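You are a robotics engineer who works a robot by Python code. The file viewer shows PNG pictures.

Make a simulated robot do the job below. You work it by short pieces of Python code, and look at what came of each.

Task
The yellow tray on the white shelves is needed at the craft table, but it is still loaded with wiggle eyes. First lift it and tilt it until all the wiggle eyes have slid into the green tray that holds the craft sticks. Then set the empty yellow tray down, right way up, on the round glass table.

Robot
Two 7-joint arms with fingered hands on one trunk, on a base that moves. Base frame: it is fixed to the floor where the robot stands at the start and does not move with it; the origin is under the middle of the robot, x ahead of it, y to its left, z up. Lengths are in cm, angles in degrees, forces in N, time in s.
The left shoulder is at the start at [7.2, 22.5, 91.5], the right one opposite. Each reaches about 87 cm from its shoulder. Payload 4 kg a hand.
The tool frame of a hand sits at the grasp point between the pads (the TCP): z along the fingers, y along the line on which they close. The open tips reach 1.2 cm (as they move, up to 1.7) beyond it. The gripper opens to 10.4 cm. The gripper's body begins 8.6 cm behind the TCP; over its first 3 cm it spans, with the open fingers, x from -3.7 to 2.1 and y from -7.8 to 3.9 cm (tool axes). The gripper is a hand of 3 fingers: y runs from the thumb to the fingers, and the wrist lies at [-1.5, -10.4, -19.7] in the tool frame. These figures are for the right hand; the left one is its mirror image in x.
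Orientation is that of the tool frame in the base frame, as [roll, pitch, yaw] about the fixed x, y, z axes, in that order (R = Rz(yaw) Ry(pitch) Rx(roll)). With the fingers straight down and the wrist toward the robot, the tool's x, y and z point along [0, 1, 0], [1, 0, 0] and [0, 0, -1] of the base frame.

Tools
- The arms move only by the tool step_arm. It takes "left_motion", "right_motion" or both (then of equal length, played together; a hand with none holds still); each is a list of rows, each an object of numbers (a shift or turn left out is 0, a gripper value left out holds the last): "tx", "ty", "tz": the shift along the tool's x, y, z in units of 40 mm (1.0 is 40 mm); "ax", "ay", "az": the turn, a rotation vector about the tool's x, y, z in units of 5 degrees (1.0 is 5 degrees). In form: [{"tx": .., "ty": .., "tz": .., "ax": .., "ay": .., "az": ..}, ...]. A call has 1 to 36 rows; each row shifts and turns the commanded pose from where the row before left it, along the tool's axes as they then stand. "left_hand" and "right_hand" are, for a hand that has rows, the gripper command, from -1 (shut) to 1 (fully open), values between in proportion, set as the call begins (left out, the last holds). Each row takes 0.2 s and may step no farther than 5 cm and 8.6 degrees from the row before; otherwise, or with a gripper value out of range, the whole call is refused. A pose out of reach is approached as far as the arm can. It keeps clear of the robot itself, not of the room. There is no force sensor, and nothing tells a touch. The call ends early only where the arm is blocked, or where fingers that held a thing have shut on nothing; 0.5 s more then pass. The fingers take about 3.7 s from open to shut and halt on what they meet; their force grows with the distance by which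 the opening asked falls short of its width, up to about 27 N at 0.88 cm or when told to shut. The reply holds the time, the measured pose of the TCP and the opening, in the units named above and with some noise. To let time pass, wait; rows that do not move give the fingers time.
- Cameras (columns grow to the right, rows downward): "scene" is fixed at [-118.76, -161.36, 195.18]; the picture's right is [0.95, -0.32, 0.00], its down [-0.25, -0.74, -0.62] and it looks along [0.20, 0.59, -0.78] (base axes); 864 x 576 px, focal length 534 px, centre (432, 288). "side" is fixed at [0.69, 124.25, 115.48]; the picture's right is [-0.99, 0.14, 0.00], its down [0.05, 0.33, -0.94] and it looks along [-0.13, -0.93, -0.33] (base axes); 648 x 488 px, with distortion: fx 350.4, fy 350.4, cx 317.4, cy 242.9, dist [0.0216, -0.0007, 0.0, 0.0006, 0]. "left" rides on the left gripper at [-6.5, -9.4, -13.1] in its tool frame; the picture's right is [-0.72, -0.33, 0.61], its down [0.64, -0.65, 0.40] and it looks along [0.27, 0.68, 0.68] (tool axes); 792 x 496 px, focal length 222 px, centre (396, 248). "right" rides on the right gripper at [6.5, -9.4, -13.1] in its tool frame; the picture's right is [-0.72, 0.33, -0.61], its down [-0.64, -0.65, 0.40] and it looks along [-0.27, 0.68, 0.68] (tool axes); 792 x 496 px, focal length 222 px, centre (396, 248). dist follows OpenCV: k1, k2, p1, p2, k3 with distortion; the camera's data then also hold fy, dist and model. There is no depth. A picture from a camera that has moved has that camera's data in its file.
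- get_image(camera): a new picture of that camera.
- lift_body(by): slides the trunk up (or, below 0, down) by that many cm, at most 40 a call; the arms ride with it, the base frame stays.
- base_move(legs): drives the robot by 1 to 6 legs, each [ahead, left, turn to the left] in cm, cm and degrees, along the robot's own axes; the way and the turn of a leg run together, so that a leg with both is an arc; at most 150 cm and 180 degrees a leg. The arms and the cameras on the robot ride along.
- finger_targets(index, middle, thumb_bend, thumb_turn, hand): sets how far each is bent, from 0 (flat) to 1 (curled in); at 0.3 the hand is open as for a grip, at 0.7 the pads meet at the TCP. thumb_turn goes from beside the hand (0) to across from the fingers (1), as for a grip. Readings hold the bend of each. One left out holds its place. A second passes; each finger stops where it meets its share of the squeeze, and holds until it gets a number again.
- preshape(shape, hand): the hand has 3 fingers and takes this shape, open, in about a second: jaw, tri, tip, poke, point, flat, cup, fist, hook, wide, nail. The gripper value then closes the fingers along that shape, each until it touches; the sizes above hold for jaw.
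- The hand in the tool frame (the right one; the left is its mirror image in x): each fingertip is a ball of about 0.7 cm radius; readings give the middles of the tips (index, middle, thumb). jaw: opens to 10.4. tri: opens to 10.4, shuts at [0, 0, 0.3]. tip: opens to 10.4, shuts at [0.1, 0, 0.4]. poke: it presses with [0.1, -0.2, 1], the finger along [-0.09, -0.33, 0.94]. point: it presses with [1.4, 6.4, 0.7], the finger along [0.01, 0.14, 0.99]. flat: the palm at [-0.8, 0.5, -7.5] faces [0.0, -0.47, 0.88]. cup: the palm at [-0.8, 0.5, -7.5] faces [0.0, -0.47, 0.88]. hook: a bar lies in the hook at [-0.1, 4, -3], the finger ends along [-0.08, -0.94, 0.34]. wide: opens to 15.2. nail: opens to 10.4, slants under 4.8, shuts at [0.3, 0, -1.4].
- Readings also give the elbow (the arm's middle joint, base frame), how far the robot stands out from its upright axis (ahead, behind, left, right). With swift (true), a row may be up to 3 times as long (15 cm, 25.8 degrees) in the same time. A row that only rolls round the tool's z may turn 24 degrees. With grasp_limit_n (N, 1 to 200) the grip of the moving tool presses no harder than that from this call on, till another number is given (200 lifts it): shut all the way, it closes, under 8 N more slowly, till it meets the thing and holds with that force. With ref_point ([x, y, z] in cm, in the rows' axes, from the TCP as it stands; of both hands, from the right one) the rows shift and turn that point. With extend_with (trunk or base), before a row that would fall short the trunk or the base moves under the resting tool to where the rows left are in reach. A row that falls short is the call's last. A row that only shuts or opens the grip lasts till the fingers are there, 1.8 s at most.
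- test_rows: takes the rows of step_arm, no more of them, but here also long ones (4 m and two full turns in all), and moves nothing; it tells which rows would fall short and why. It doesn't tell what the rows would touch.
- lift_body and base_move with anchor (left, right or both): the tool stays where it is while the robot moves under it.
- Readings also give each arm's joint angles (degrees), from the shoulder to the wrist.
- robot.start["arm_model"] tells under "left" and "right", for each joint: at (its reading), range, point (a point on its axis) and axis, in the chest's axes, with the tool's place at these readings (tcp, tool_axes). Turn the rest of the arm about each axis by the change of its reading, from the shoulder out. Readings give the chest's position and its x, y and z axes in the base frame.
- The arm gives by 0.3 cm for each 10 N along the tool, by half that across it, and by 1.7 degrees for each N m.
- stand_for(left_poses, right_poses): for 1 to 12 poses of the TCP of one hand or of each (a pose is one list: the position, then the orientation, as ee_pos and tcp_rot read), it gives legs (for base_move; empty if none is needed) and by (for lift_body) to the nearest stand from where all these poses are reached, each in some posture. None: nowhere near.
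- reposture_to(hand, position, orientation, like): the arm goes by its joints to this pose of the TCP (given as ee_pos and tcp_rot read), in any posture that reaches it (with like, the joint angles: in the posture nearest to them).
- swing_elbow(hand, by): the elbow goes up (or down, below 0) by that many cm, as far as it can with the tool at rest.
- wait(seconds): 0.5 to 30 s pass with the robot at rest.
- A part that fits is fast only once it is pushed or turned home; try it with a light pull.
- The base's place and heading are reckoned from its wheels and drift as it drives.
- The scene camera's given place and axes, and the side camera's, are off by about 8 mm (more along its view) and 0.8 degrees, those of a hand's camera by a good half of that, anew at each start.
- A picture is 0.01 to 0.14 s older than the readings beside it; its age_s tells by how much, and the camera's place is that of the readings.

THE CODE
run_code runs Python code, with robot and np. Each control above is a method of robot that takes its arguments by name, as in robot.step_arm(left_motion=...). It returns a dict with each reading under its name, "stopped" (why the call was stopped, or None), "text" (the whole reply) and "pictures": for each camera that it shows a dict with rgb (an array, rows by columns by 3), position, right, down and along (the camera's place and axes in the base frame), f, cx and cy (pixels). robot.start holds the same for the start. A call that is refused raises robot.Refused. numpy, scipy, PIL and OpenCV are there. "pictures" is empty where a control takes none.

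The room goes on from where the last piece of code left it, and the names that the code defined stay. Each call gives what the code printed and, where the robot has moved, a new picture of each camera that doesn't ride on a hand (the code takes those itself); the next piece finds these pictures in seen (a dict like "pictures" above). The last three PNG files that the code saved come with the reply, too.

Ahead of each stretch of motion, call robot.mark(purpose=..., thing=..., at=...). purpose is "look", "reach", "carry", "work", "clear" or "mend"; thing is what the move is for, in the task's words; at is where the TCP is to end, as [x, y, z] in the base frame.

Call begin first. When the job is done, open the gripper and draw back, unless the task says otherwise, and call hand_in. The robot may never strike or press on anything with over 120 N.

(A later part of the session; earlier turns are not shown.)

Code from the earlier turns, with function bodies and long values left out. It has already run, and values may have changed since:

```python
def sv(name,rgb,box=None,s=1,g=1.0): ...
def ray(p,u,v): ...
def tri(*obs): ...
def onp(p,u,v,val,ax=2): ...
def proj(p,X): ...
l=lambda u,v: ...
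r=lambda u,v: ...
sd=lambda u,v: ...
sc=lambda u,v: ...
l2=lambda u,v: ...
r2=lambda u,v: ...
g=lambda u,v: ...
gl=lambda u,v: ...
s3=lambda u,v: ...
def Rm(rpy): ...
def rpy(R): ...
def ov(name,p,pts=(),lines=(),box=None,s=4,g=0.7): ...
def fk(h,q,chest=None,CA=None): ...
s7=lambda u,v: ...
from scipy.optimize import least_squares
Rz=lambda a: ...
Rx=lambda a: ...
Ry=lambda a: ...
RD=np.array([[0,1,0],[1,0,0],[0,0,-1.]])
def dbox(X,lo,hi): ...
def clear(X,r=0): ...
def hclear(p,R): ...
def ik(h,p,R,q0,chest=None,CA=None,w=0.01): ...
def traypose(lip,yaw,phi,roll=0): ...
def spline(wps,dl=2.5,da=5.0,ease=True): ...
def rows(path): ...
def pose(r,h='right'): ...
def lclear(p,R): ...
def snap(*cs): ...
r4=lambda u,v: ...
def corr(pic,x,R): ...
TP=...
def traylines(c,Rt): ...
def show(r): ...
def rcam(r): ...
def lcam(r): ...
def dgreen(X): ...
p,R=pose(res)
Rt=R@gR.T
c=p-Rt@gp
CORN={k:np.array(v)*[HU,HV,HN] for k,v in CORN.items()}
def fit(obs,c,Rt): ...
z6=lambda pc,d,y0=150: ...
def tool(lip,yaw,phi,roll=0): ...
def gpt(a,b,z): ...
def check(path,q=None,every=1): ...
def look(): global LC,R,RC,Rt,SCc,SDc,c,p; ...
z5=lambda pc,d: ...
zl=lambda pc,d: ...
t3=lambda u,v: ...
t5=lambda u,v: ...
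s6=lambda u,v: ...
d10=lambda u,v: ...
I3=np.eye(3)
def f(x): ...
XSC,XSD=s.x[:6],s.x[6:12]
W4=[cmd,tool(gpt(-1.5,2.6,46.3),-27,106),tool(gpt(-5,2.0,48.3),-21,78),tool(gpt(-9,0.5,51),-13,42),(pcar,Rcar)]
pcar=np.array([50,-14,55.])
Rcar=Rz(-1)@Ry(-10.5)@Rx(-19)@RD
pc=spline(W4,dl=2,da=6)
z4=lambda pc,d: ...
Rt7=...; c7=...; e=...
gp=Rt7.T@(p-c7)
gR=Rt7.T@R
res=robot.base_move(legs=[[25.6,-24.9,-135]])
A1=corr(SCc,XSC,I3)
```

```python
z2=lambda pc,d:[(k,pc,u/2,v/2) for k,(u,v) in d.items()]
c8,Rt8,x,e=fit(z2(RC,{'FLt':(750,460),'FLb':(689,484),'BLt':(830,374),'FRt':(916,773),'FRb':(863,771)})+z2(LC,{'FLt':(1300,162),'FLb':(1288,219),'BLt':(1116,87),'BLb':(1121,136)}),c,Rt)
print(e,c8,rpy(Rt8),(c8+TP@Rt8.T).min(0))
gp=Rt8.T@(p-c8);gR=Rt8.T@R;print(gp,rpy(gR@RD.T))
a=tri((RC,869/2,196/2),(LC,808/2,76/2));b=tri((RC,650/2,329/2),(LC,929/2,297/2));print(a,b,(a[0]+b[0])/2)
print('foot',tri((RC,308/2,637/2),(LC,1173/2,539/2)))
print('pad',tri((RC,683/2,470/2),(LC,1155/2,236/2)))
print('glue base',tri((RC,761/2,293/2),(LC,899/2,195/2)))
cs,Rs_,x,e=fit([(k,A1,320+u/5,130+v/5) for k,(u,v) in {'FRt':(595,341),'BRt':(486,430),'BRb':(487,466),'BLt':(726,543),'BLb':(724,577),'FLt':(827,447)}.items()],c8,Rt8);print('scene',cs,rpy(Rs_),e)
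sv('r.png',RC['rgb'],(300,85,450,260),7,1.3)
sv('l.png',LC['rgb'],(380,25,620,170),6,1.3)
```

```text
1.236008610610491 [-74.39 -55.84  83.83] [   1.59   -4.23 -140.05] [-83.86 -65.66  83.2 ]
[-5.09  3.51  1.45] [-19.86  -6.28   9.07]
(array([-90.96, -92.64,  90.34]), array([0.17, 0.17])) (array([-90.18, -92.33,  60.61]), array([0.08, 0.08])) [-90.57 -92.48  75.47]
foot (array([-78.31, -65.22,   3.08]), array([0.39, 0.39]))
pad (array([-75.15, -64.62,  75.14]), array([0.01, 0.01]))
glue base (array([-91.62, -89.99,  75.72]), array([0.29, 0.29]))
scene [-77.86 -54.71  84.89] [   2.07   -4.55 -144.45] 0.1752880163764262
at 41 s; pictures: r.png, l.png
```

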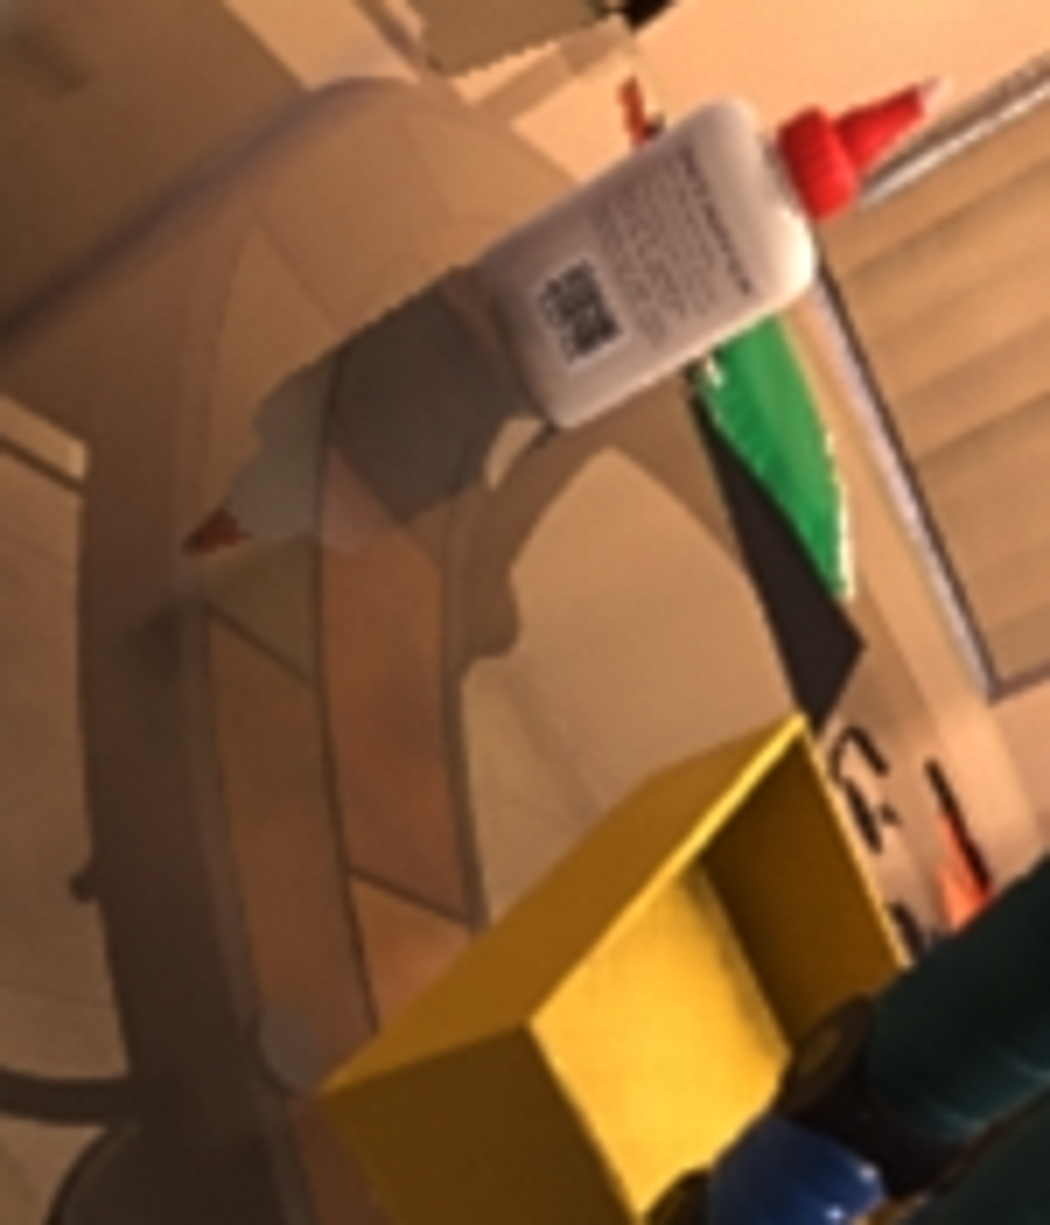

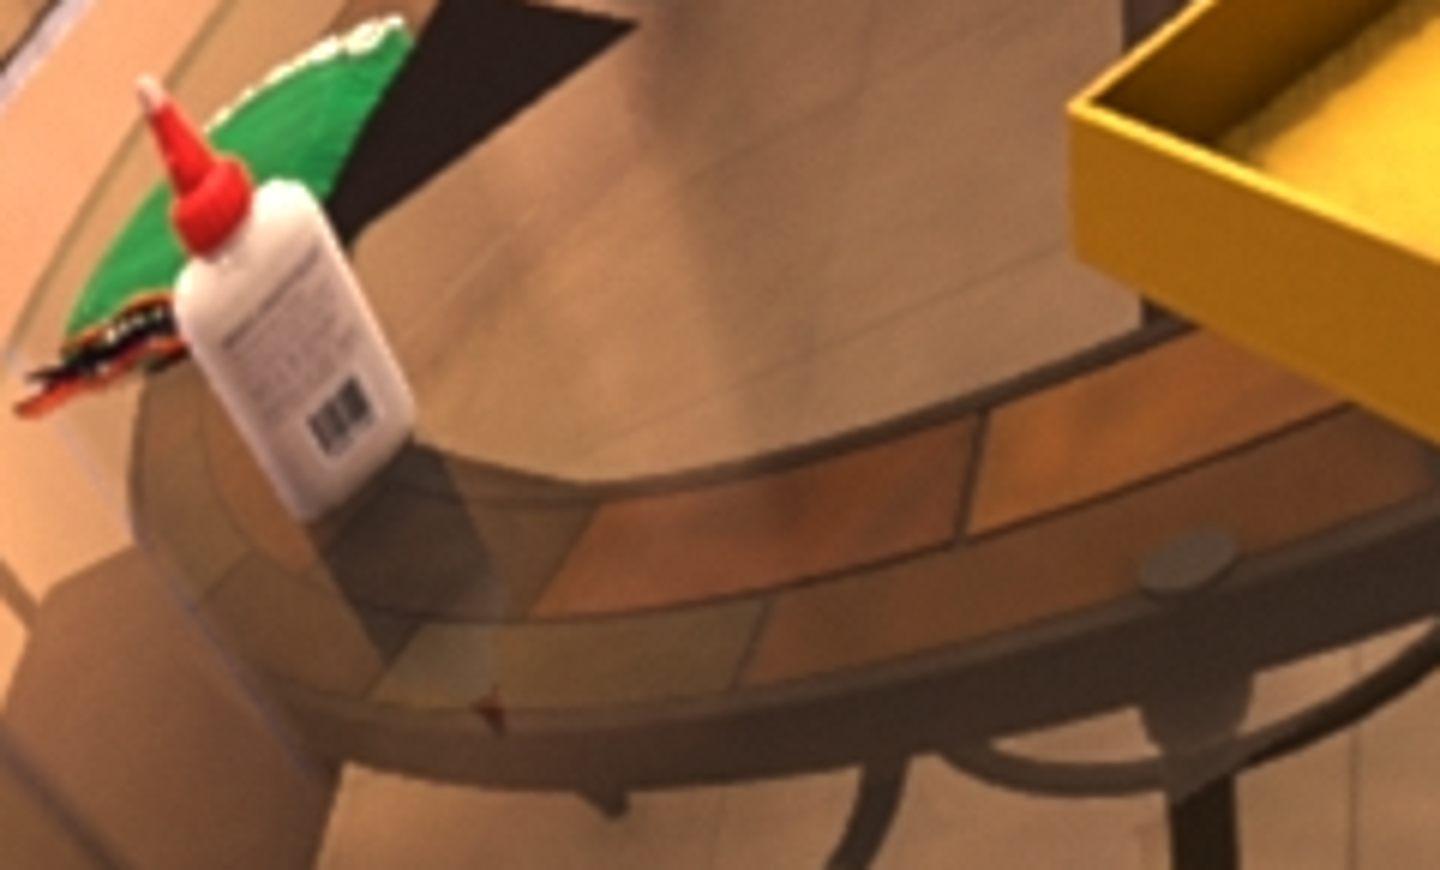

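```python
r7=lambda u,v:(RC,300+u/7,85+v/7);l6=lambda u,v:(LC,380+u/6,25+v/6)
a=tri(r7(922,100),l6(158,107));b=tri(r7(187,546),l6(498,735));print(a,b,(a[0]+b[0])/2)
print('pad',tri(r7(290,1048),l6(1188,557)),'tile',tri(r7(350,869),l6(963,542)),'felt',tri(r7(866,645),l6(640,22)))
cT=np.array([-78.0,-61.4,76.9]);RtT=Rz(-140)
pT=cT+RtT@gp;RT=RtT@gR
pd=spline([(p,R),(pT+[0.5,0.7,2.2],RT),(pT,RT)],dl=1.3,da=3)
print(len(pd),pT,rpy(RT))
robot.mark(purpose='carry',thing='yellow tray',at=(pT-[0,0,1.1]).tolist())
res=robot.step_arm(right_motion=rows(pd));cmd=(pT,RT);show(res)
RCa,LCa=RC,LC
look()
ov('r.png',RC,[],traylines(c,Rt),box=(260,150,540,450),s=5,g=1.0)
ov('l.png',LC,[],traylines(c,Rt),box=(480,20,740,180),s=6,g=1.0)
A1=corr(SCc,XSC,I3)
ov('s.png',A1,[],[],box=(320,130,580,370),s=5)
```

```text
(array([-90.37, -92.22,  89.73]), array([0.07, 0.07])) (array([-90.36, -92.68,  61.  ]), array([0.03, 0.03])) [-90.36 -92.45  75.36]
pad (array([-74.9 , -64.53,  75.36]), array([0.01, 0.01])) tile (array([-77.99, -69.54,  74.97]), array([0.07, 0.07])) felt (array([-94.34, -79.47,  83.03]), array([0.12, 0.12]))
11 [-71.85 -60.82  78.35] [173.33  19.74 -43.19]
t 44.4 stopped None
  left_ee_pos [-43.39, -71.19, 91.18]
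  right_ee_pos [-71.77, -60.83, 78.32]
  right_tcp_rot [173.2, 19.6, -43.3]
  right_finger_gap 0.02
  right_shape jaw
  right_bend [0.71, 0.7, 0.72, 1.0]
  right_fingertips [[0.53, 0.34, 0.29], [-1.03, 0.6, 0.37], [-0.26, -0.6, 0.19]]
  right_joint angles [18.7, 16.5, -37.1, 97.7, -18.1, -81.4, 38.7]
  right_elbow [-60.76, -22.59, 92.59]
  right joints allow a turn about the tool's z of [80.0, -210.0]
  robot x, y, heading [-25.73, -25.97, -130.0]
  chest position [-25.61, -26.03, 121.47]
at 44 s; pictures: scene, side, r.png, l.png, s.png
```

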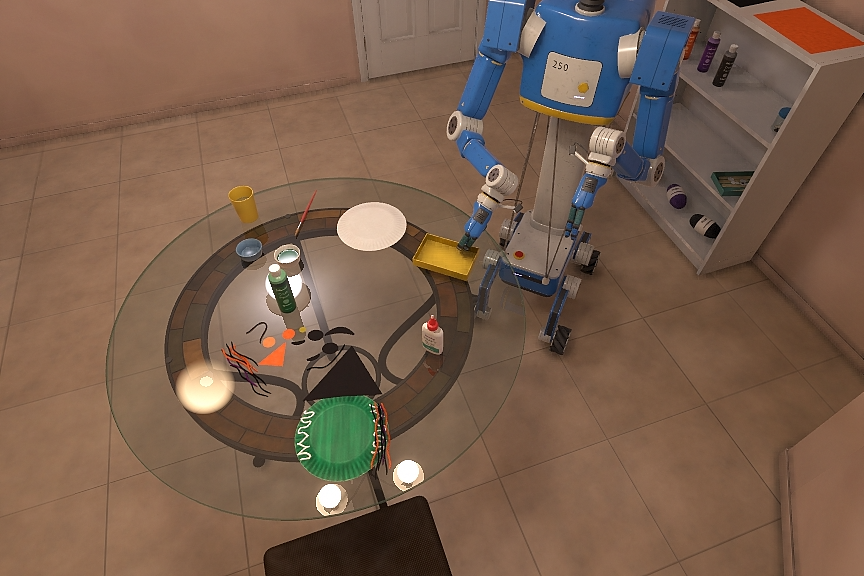

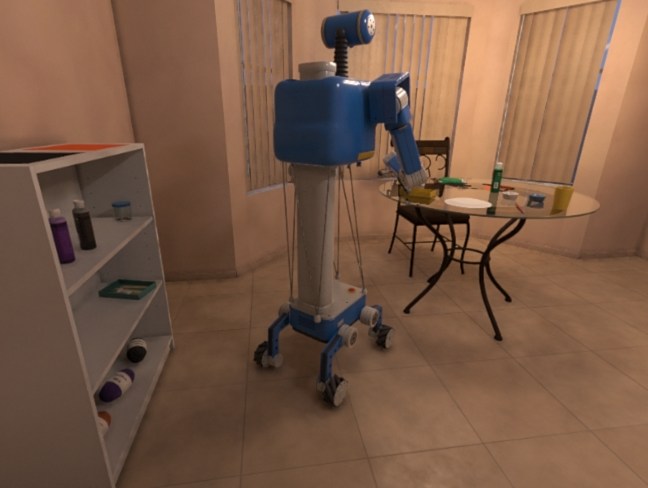

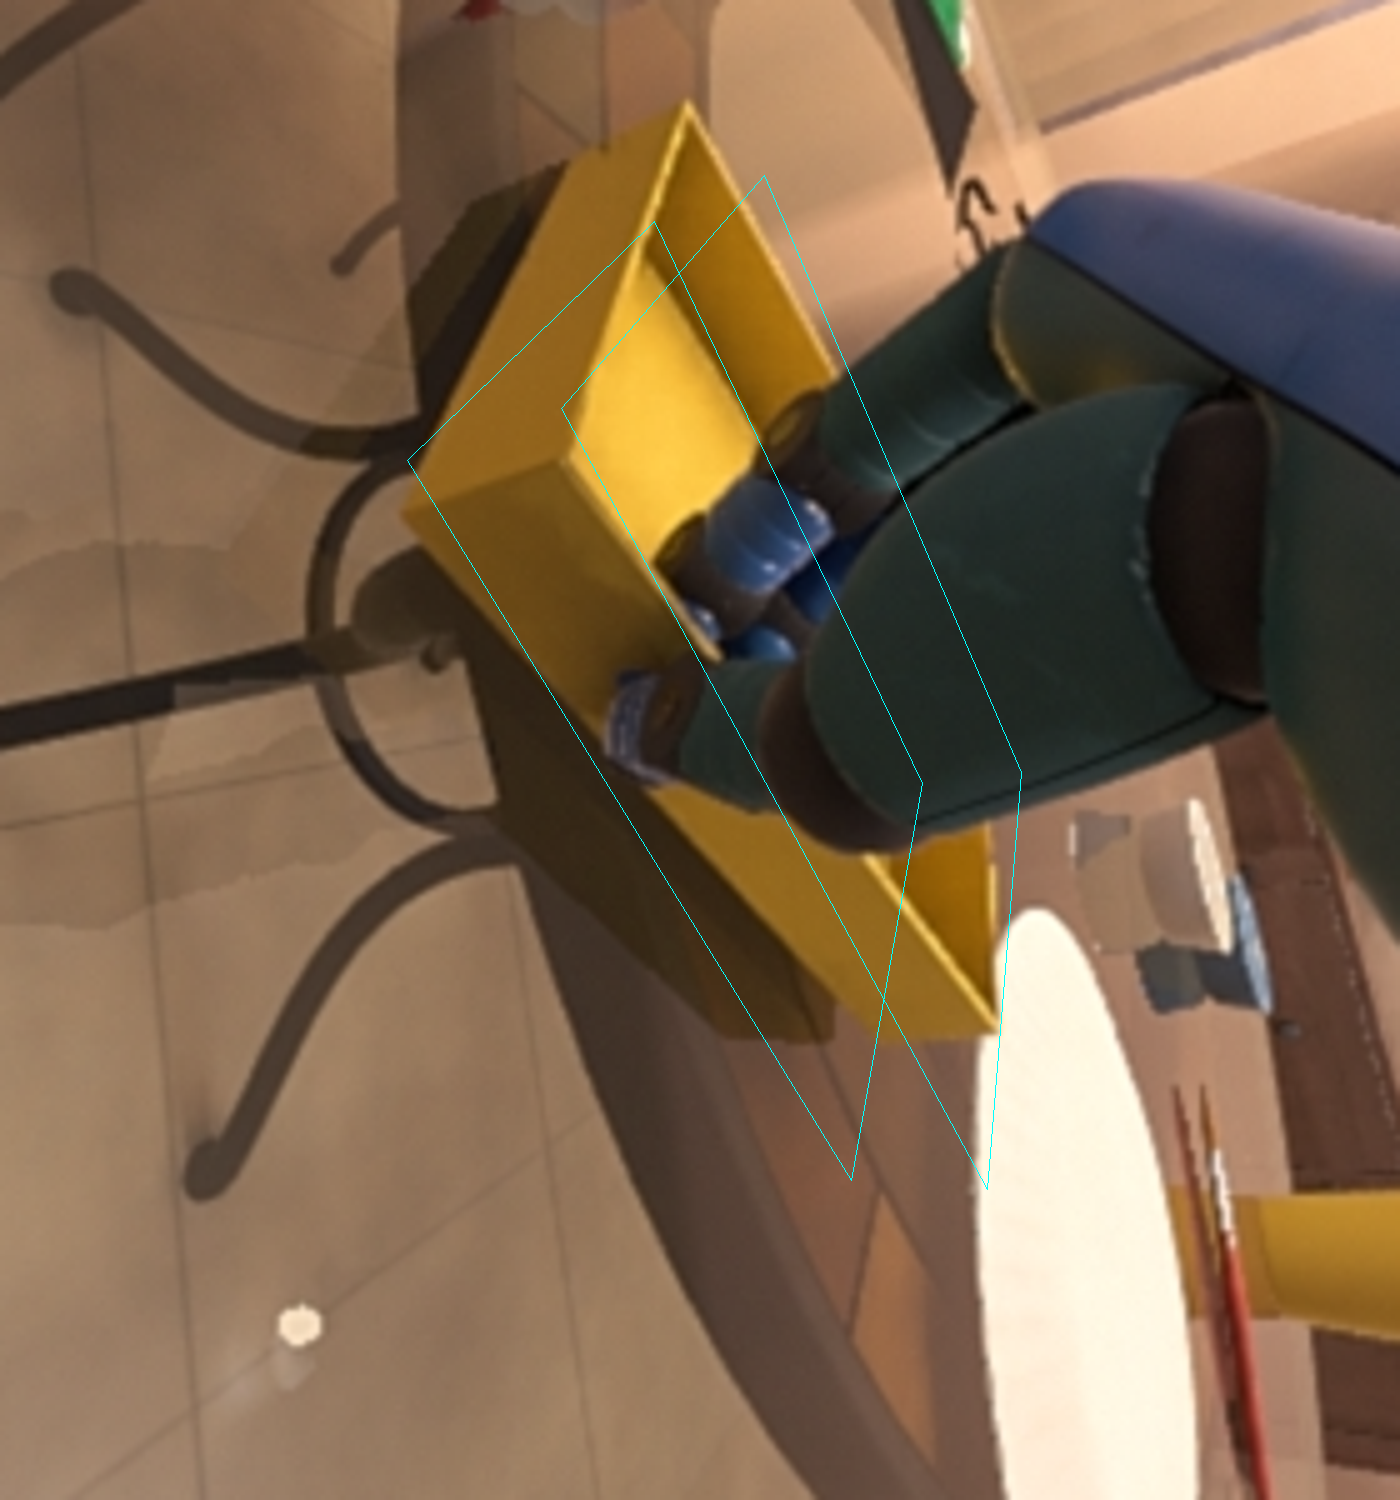

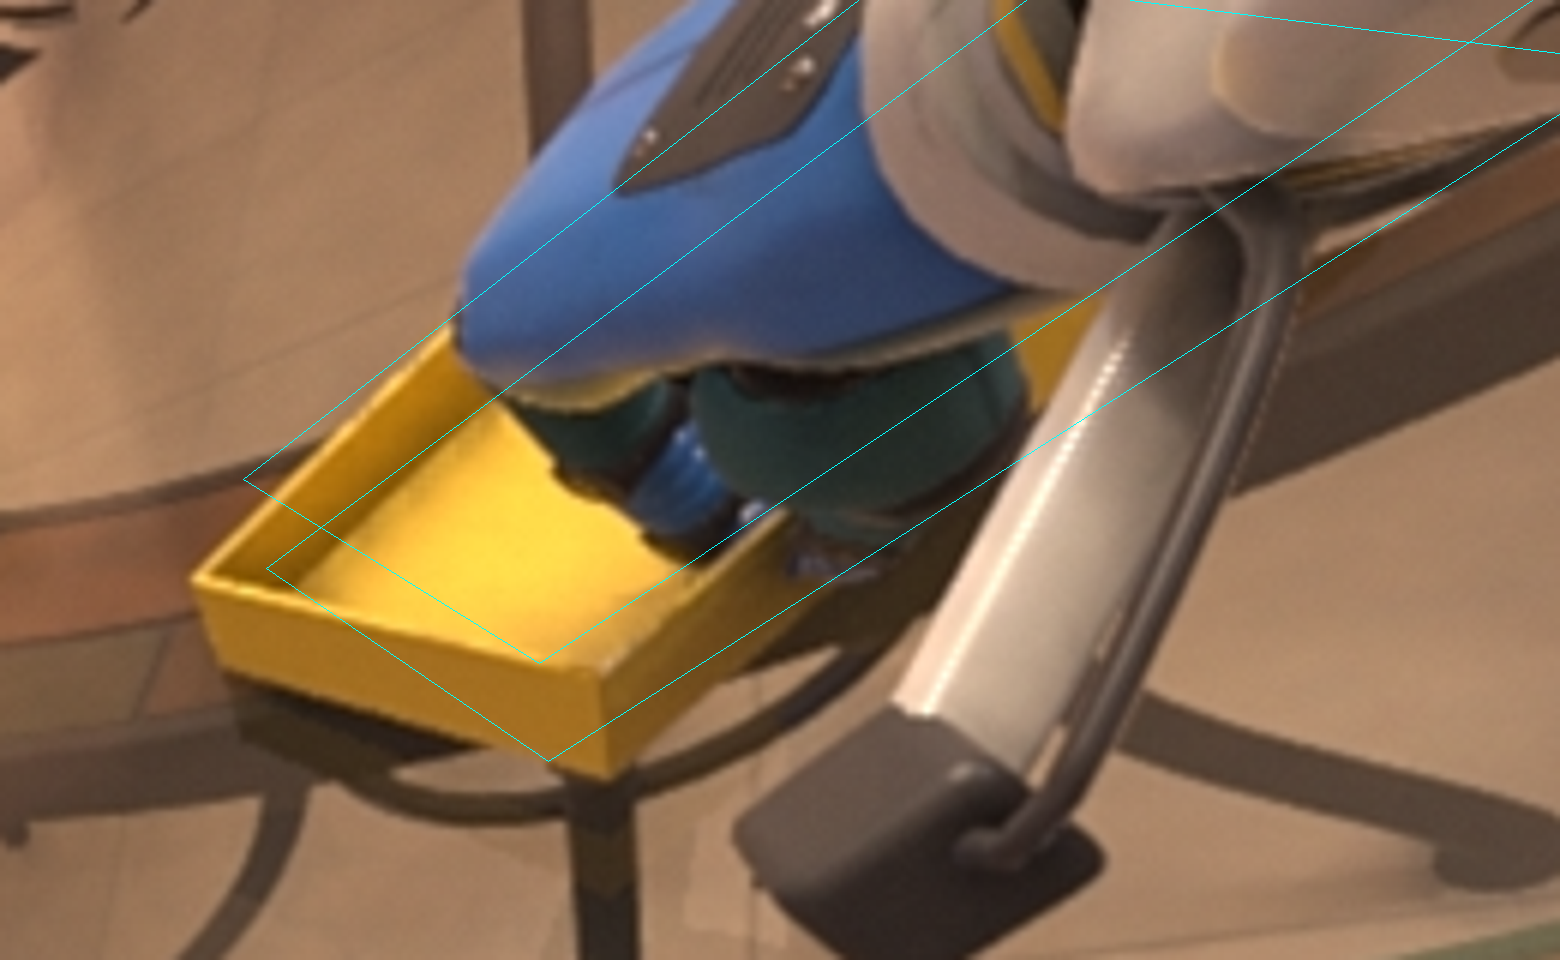

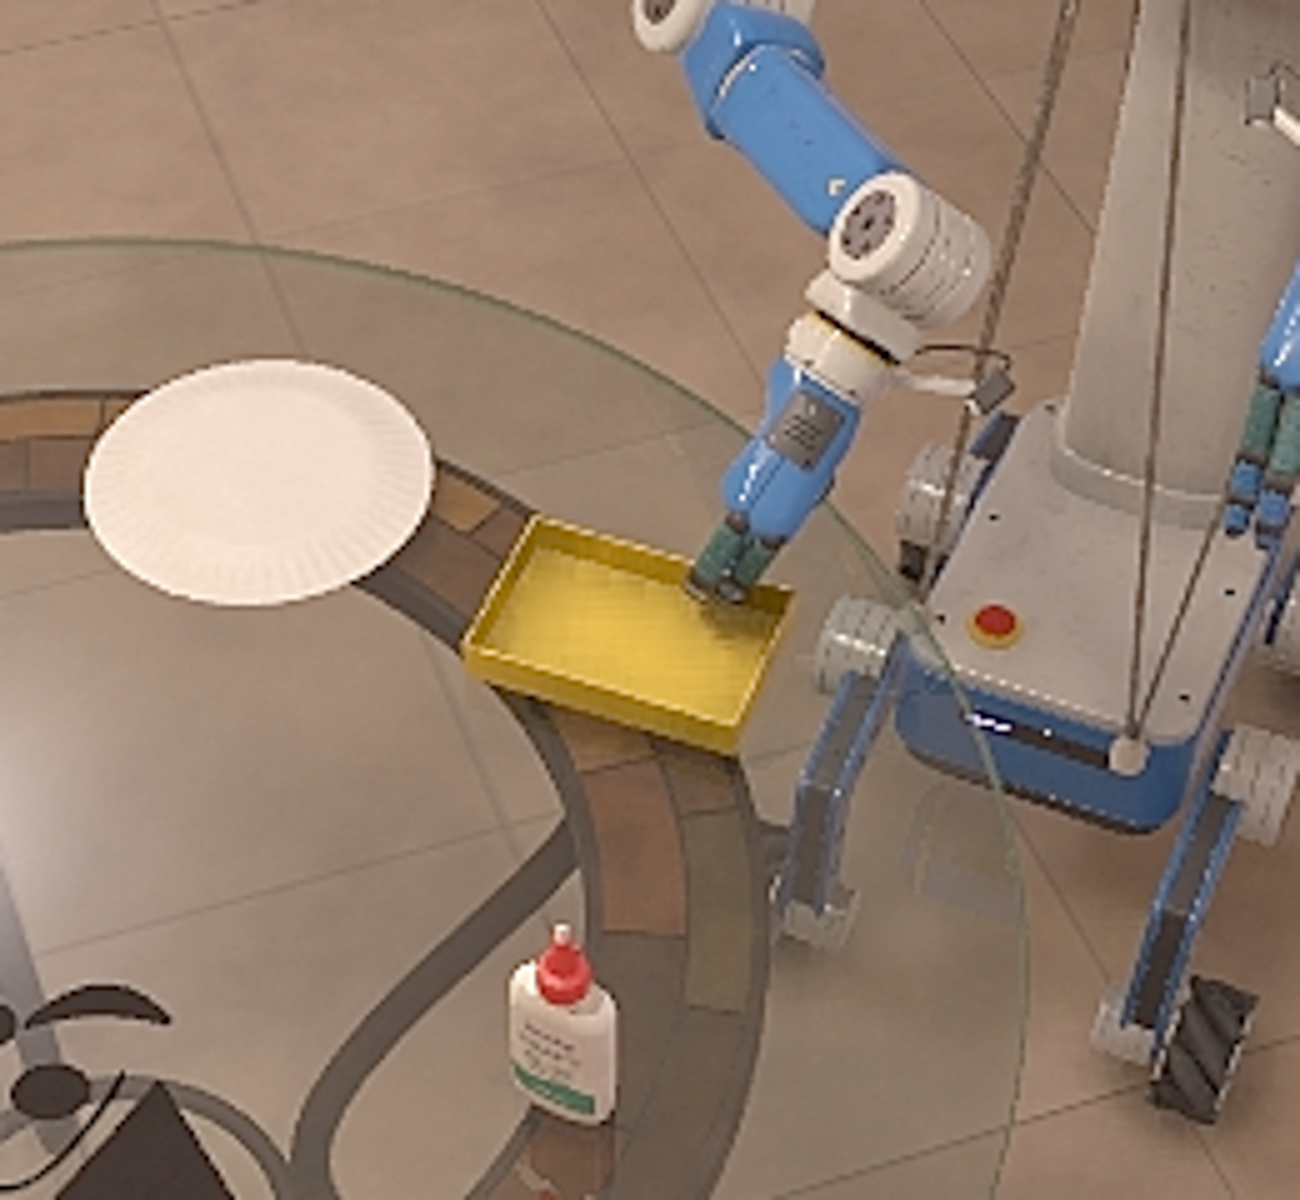

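```python
zr=lambda d:[(k,RC,260+u/5,150+v/5) for k,(u,v) in d.items()]
zl6=lambda d:[(k,LC,480+u/6,20+v/6) for k,(u,v) in d.items()]
c9,Rt9,x,e=fit(zr({'FLt':(560,459),'FLb':(400,513),'BLt':(689,98),'BLb':(569,160),'FRt':(1001,1035),'FRb':(881,1043)})+zl6({'FLt':(603,678),'FLb':(610,782),'BLt':(189,578),'BLb':(222,668)}),c,Rt)
print(e,c9,rpy(Rt9));print({k:(c9+Rt9@CORN[k]).round(2) for k in('FLb','FRb','BLb','BRb')})
def mirror(k,pc,u,v):
    X=c9+Rt9@CORN[k]
    s=least_squares(lambda z:proj(pc,[X[0],X[1],2*z[0]-X[2]])[0]-[u,v],[75.7]);return k,s.x,s.fun
for o in zr({'FRb':(834,1044),'FRt':(720,1037)})+zl6({'BLt':(243,745)}): print(mirror(*o))
print('gp',Rt9.T@(p-c9))
```

```text
1.1841250006943305 [-77.76 -62.71  76.72] [   0.36    3.21 -126.51]
{'FLb': array([-67.87, -63.39,  77.07]), 'FRb': array([-81.29, -53.45,  76.97]), 'BLb': array([-74.23, -71.98,  76.47]), 'BRb': array([-87.65, -62.04,  76.37])}
('FRb', array([76.44]), array([0. , 0.2]))
('FRt', array([76.33]), array([0.  , 0.37]))
('BLt', array([76.27]), array([-0.02,  0.01]))
gp [-5.16  3.7   1.29]
at 44 s; pictures: none, as the robot has not moved
```

```python
pE=pT-np.array([0,0,0.65])
robot.mark(purpose='carry',thing='yellow tray',at=pE.tolist())
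res=robot.step_arm(right_motion=rows([(pT+(pE-pT)*t,RT) for t in (0,0.4,0.75,1)]));cmd=(pE,RT);show(res)
robot.mark(purpose='clear',thing='yellow tray',at=pE.tolist())
res=robot.step_arm(right_motion=[{'tx':0.0}],right_hand=-0.35);show(res)
look()
ov('r.png',RC,[],[],box=(260,150,540,450),s=4,g=1.0)
ov('l.png',LC,[],[],box=(480,20,740,180),s=5,g=1.0)
ov('s.png',SCc,[],[],box=(320,130,580,370),s=4)
```

```text
t 45.3 stopped None
  left_ee_pos [-43.38, -71.19, 91.19]
  right_ee_pos [-71.71, -60.87, 77.79]
  right_tcp_rot [173.2, 19.6, -43.3]
  right_finger_gap 0.02
  right_shape jaw
  right_bend [0.71, 0.7, 0.72, 1.0]
  right_fingertips [[0.53, 0.34, 0.29], [-1.08, 0.66, 0.36], [-0.04, -0.66, 0.18]]
  right_joint angles [18.6, 16.3, -37.3, 96.9, -18.4, -80.6, 39.1]
  right_elbow [-60.83, -22.77, 92.51]
  right joints allow a turn about the tool's z of [80.0, -190.0]
  robot x, y, heading [-25.72, -25.97, -130.0]
  chest position [-25.61, -26.03, 121.48]
t 46.5 stopped None
  left_ee_pos [-43.39, -71.19, 91.19]
  right_ee_pos [-71.8, -60.86, 77.77]
  right_tcp_rot [173.2, 19.6, -43.3]
  right_finger_gap 3.49
  right_shape jaw
  right_bend [0.58, 0.57, 0.58, 1.0]
  right_fingertips [[0.56, 2.4, 0.27], [-1.03, 2.35, 0.26], [-0.05, -2.5, 0.35]]
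  right_joint angles [18.6, 16.4, -37.3, 96.8, -18.4, -80.5, 39.2]
  right_elbow [-60.83, -22.77, 92.51]
  right joints allow a turn about the tool's z of [80.0, -190.0]
  robot x, y, heading [-25.72, -25.97, -130.0]
  chest position [-25.61, -26.03, 121.47]
at 46 s; pictures: scene, side, r.png, l.png, s.png
```

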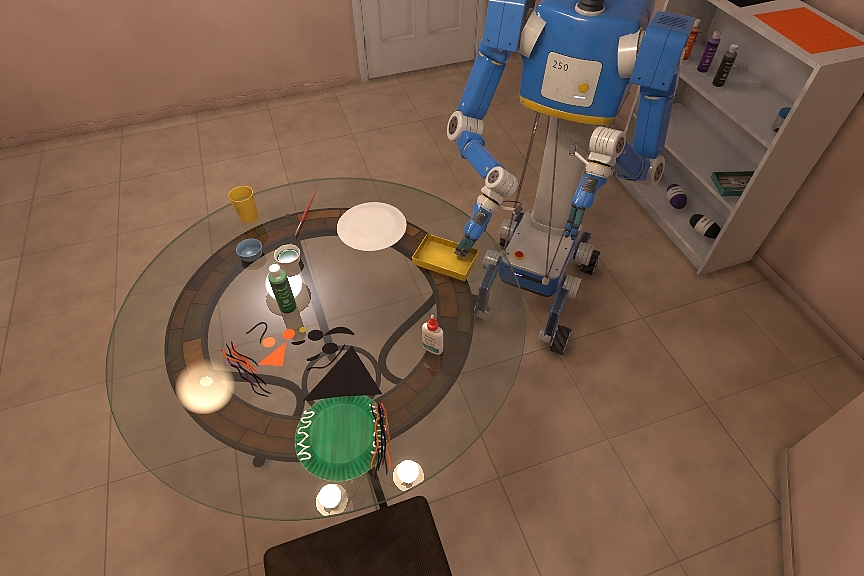

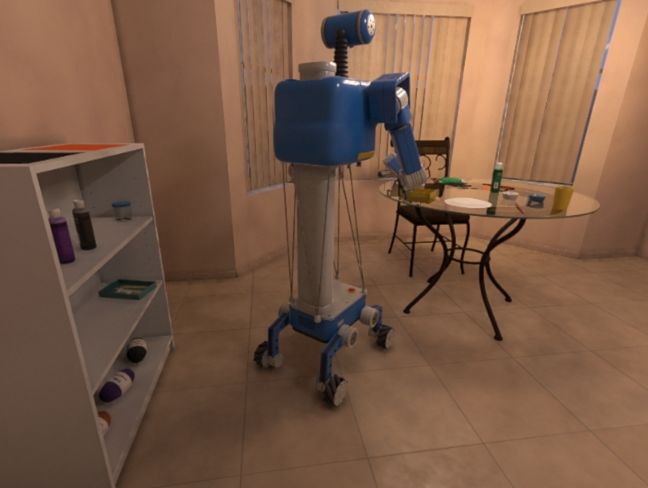

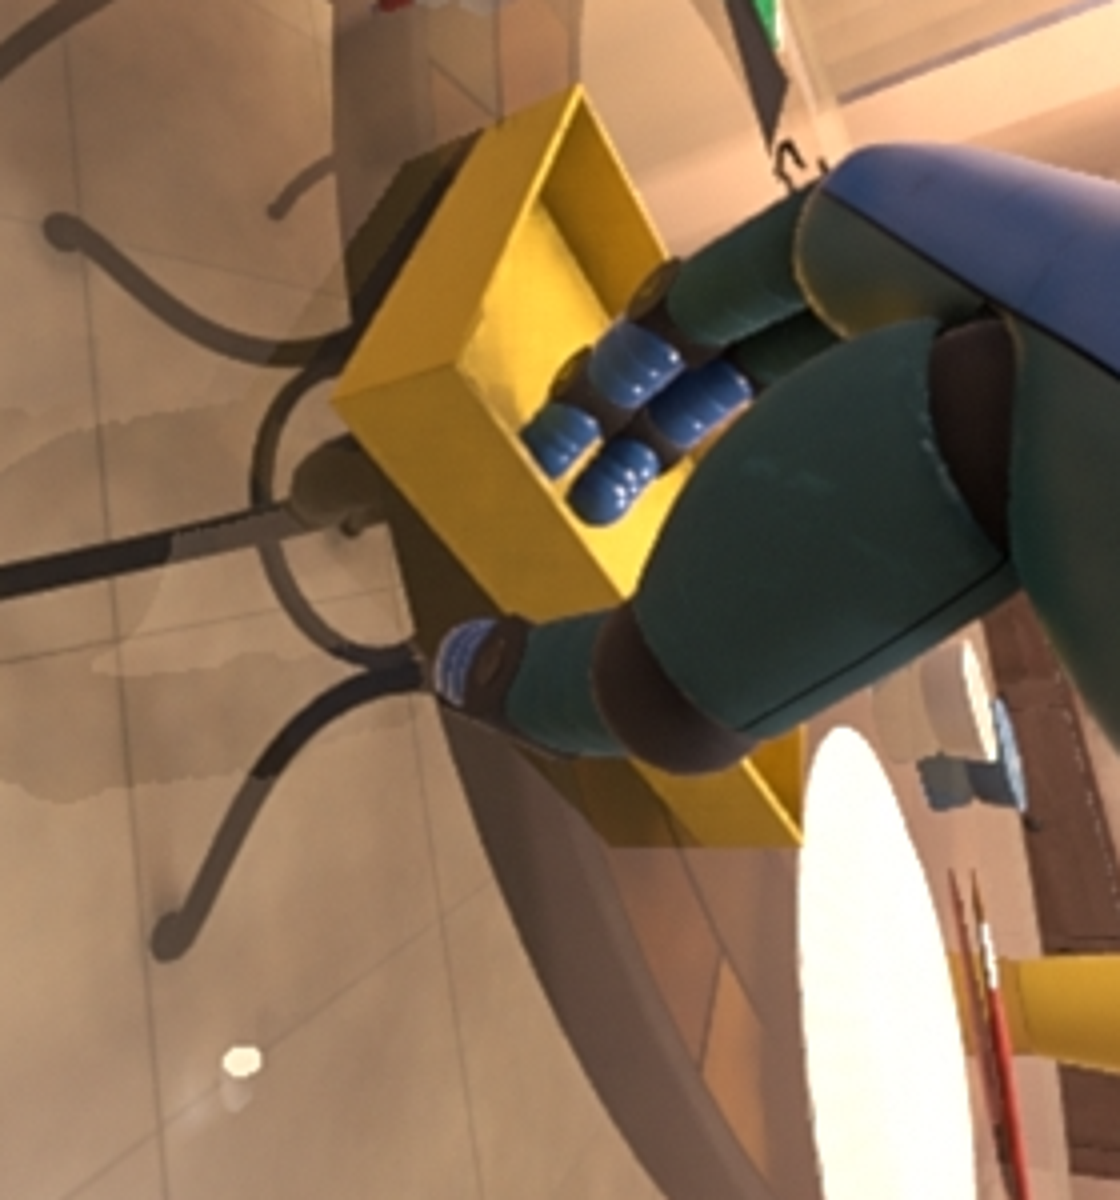

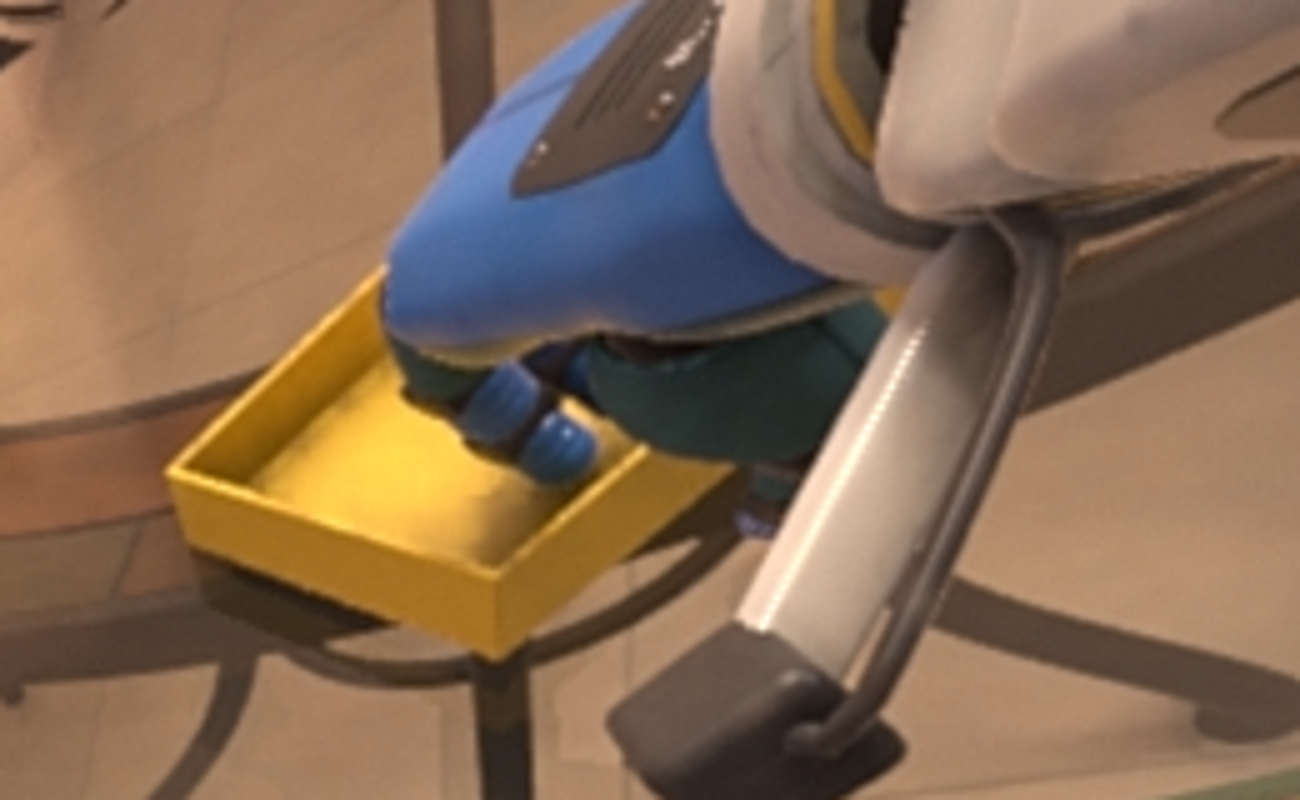

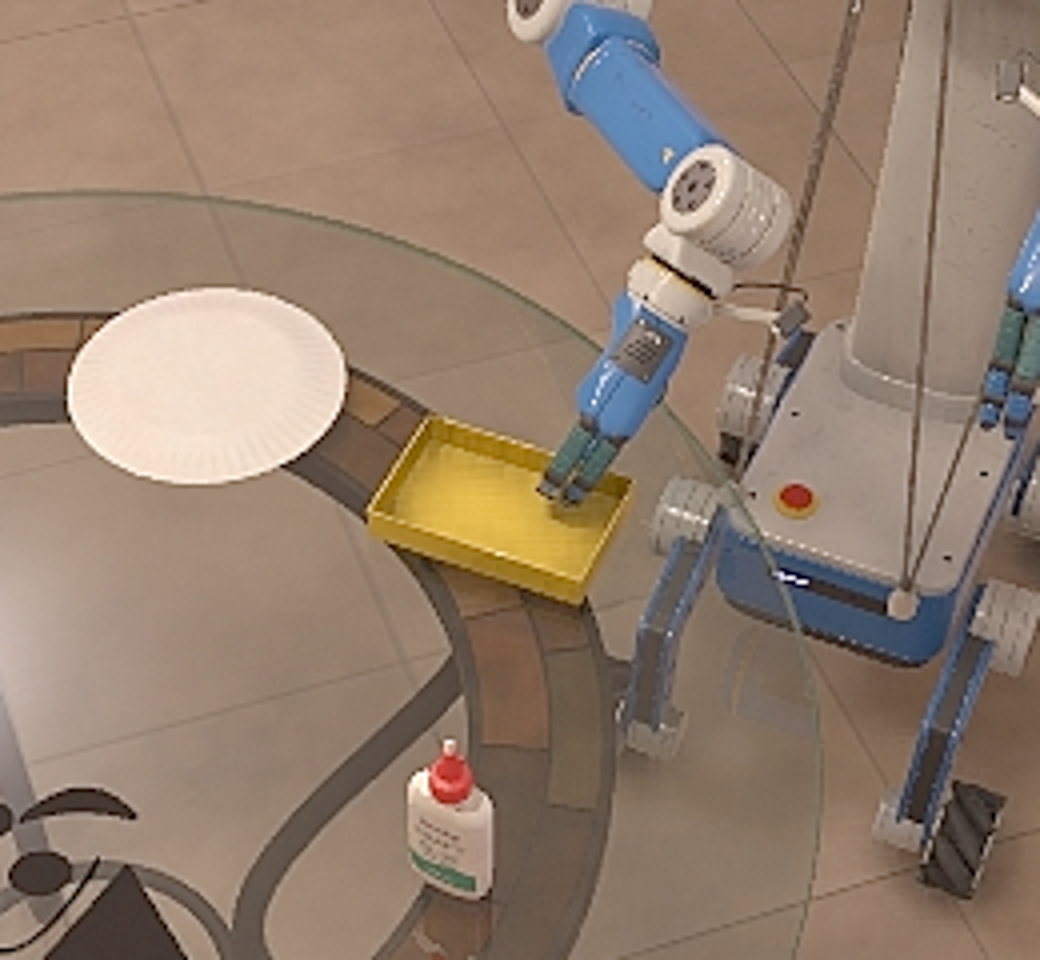

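```python
H=Rz(-130)
pF=pE+H@np.array([-7,-4,14.]);RF=H@Ry(-5)@Rx(-8)@RD
pe=spline([cmd,(pE+[0,0,4.5],RT),(pF,RF)],dl=2,da=4)
robot.mark(purpose='clear',thing='yellow tray',at=pF.tolist())
res=robot.step_arm(right_motion=rows(pe),right_hand=1);show(res)
look()
ov('r.png',RC,[],[],s=1.6,g=1.0)
ov('l.png',SCc,[],[],box=(660,0,820,250),s=5,g=0.7)
ov('s.png',SCc,[],[],box=(320,130,580,370),s=4)
```

```text
t 49.1 stopped None
  left_ee_pos [-43.41, -71.16, 91.18]
  right_ee_pos [-70.41, -52.87, 91.65]
  right_tcp_rot [175.2, 8.1, -40.5]
  right_finger_gap 10.1
  right_shape jaw
  right_bend [0.31, 0.3, 0.3, 0.97]
  right_fingertips [[0.59, 5.8, 0.28], [-1.09, 5.91, 0.39], [-0.02, -5.88, 0.17]]
  right_joint angles [12.7, 23.9, -22.4, 130.2, 0.3, -98.0, 29.3]
  right_elbow [-62.52, -17.24, 93.34]
  right joints allow a turn about the tool's z of [60.0, -250.0]
  robot x, y, heading [-25.72, -25.97, -130.0]
  chest position [-25.63, -25.98, 121.52]
at 49 s; pictures: scene, side, r.png, l.png, s.png
```

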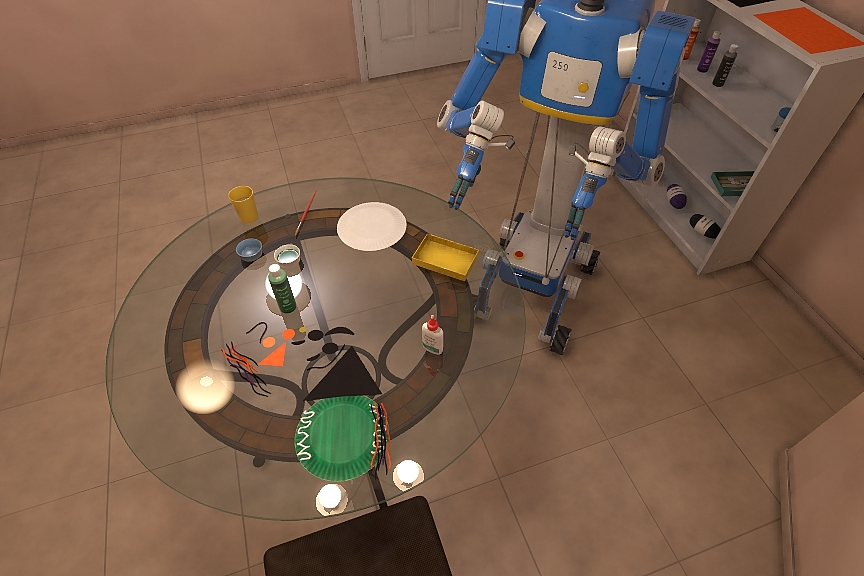

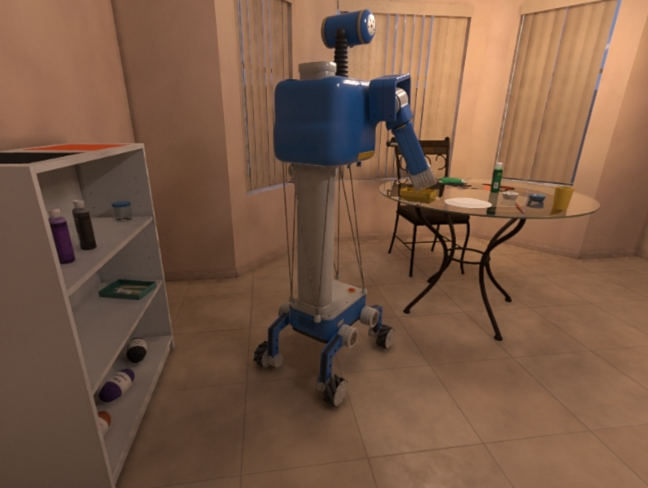

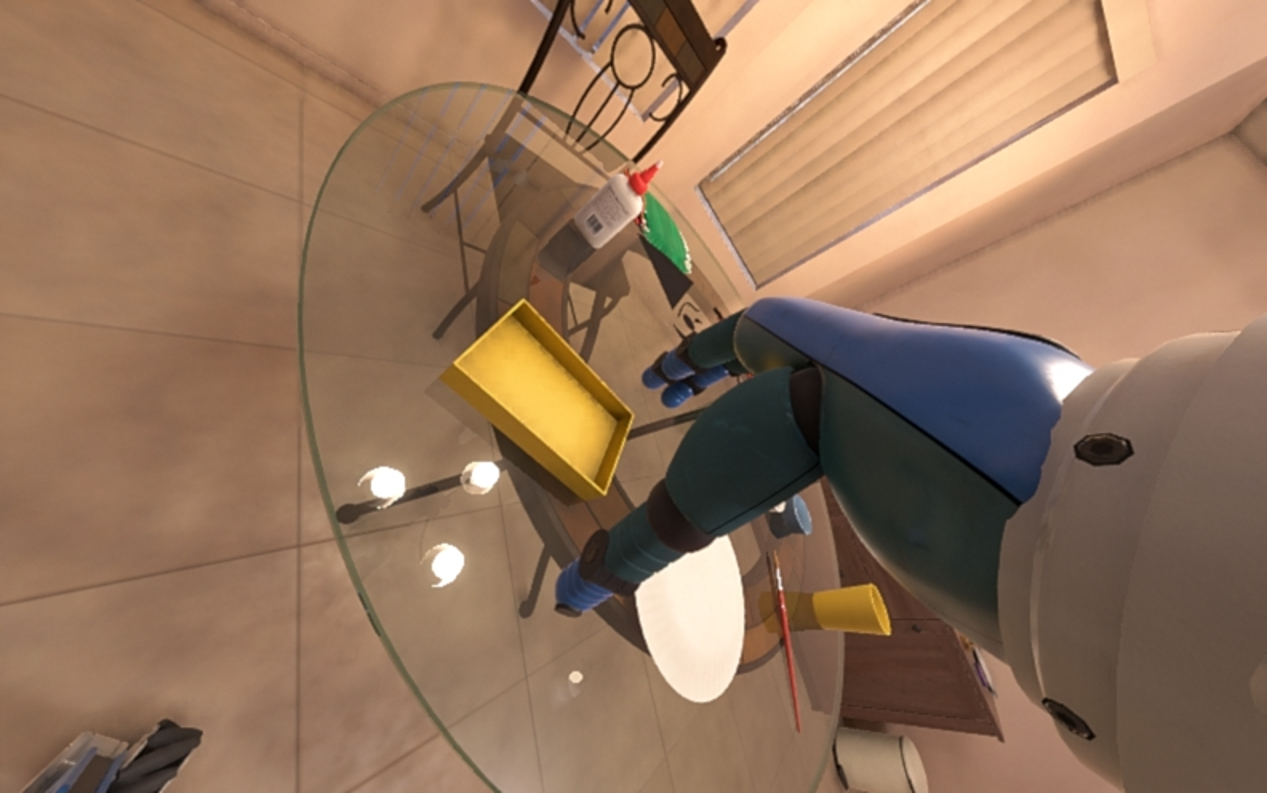

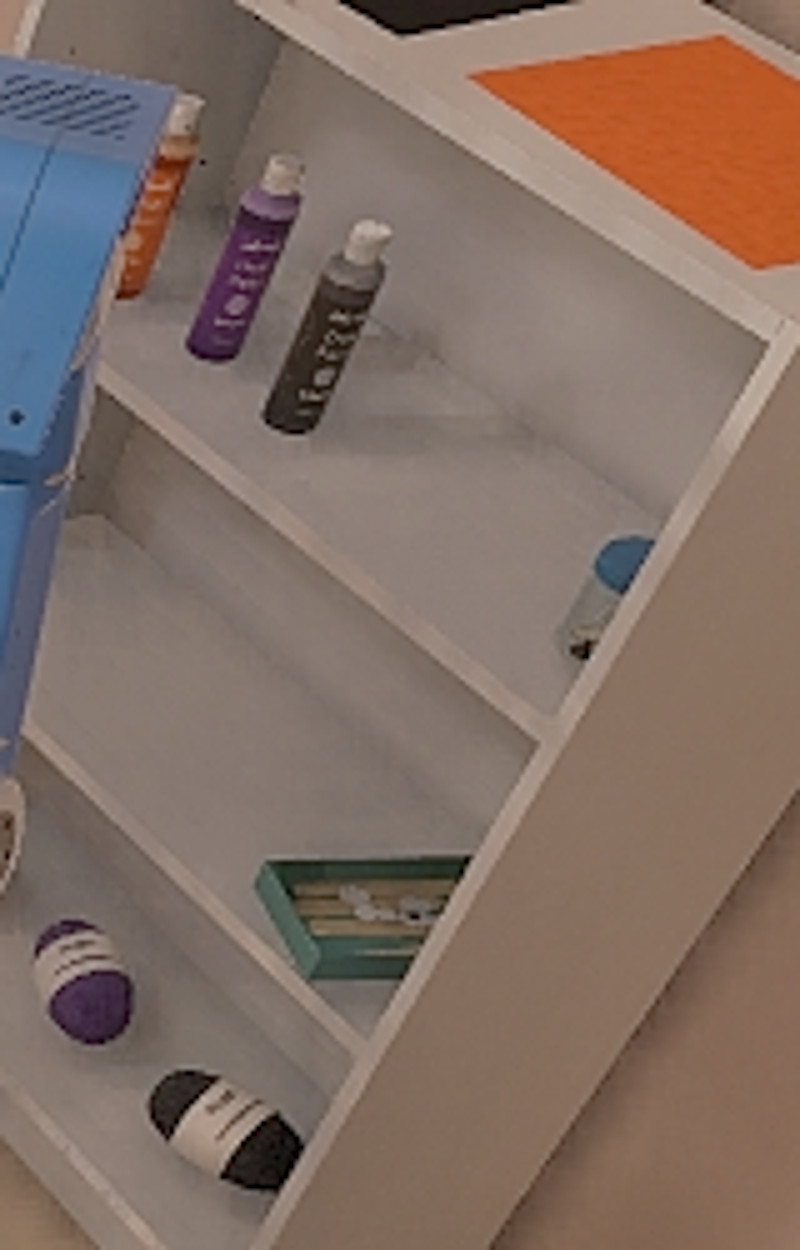

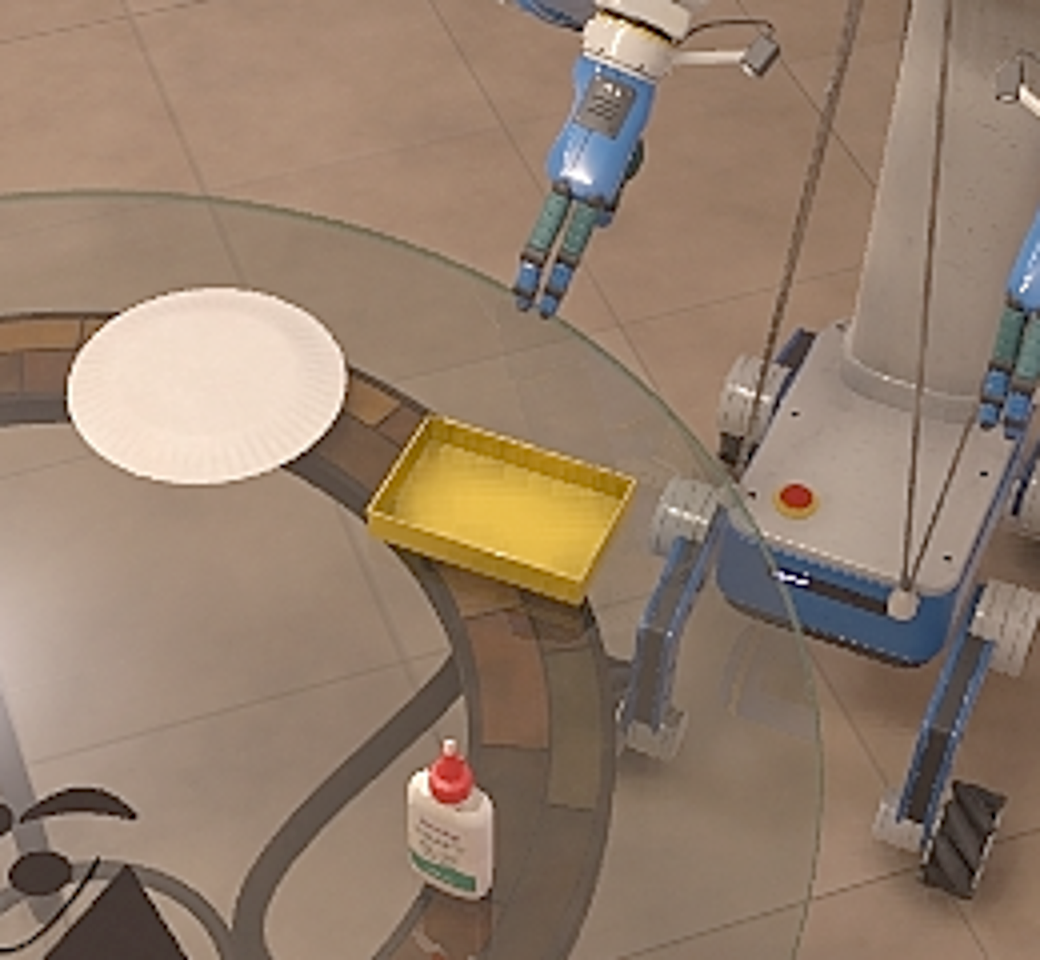

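Request:
hand_in()

```text
Handed in.
```

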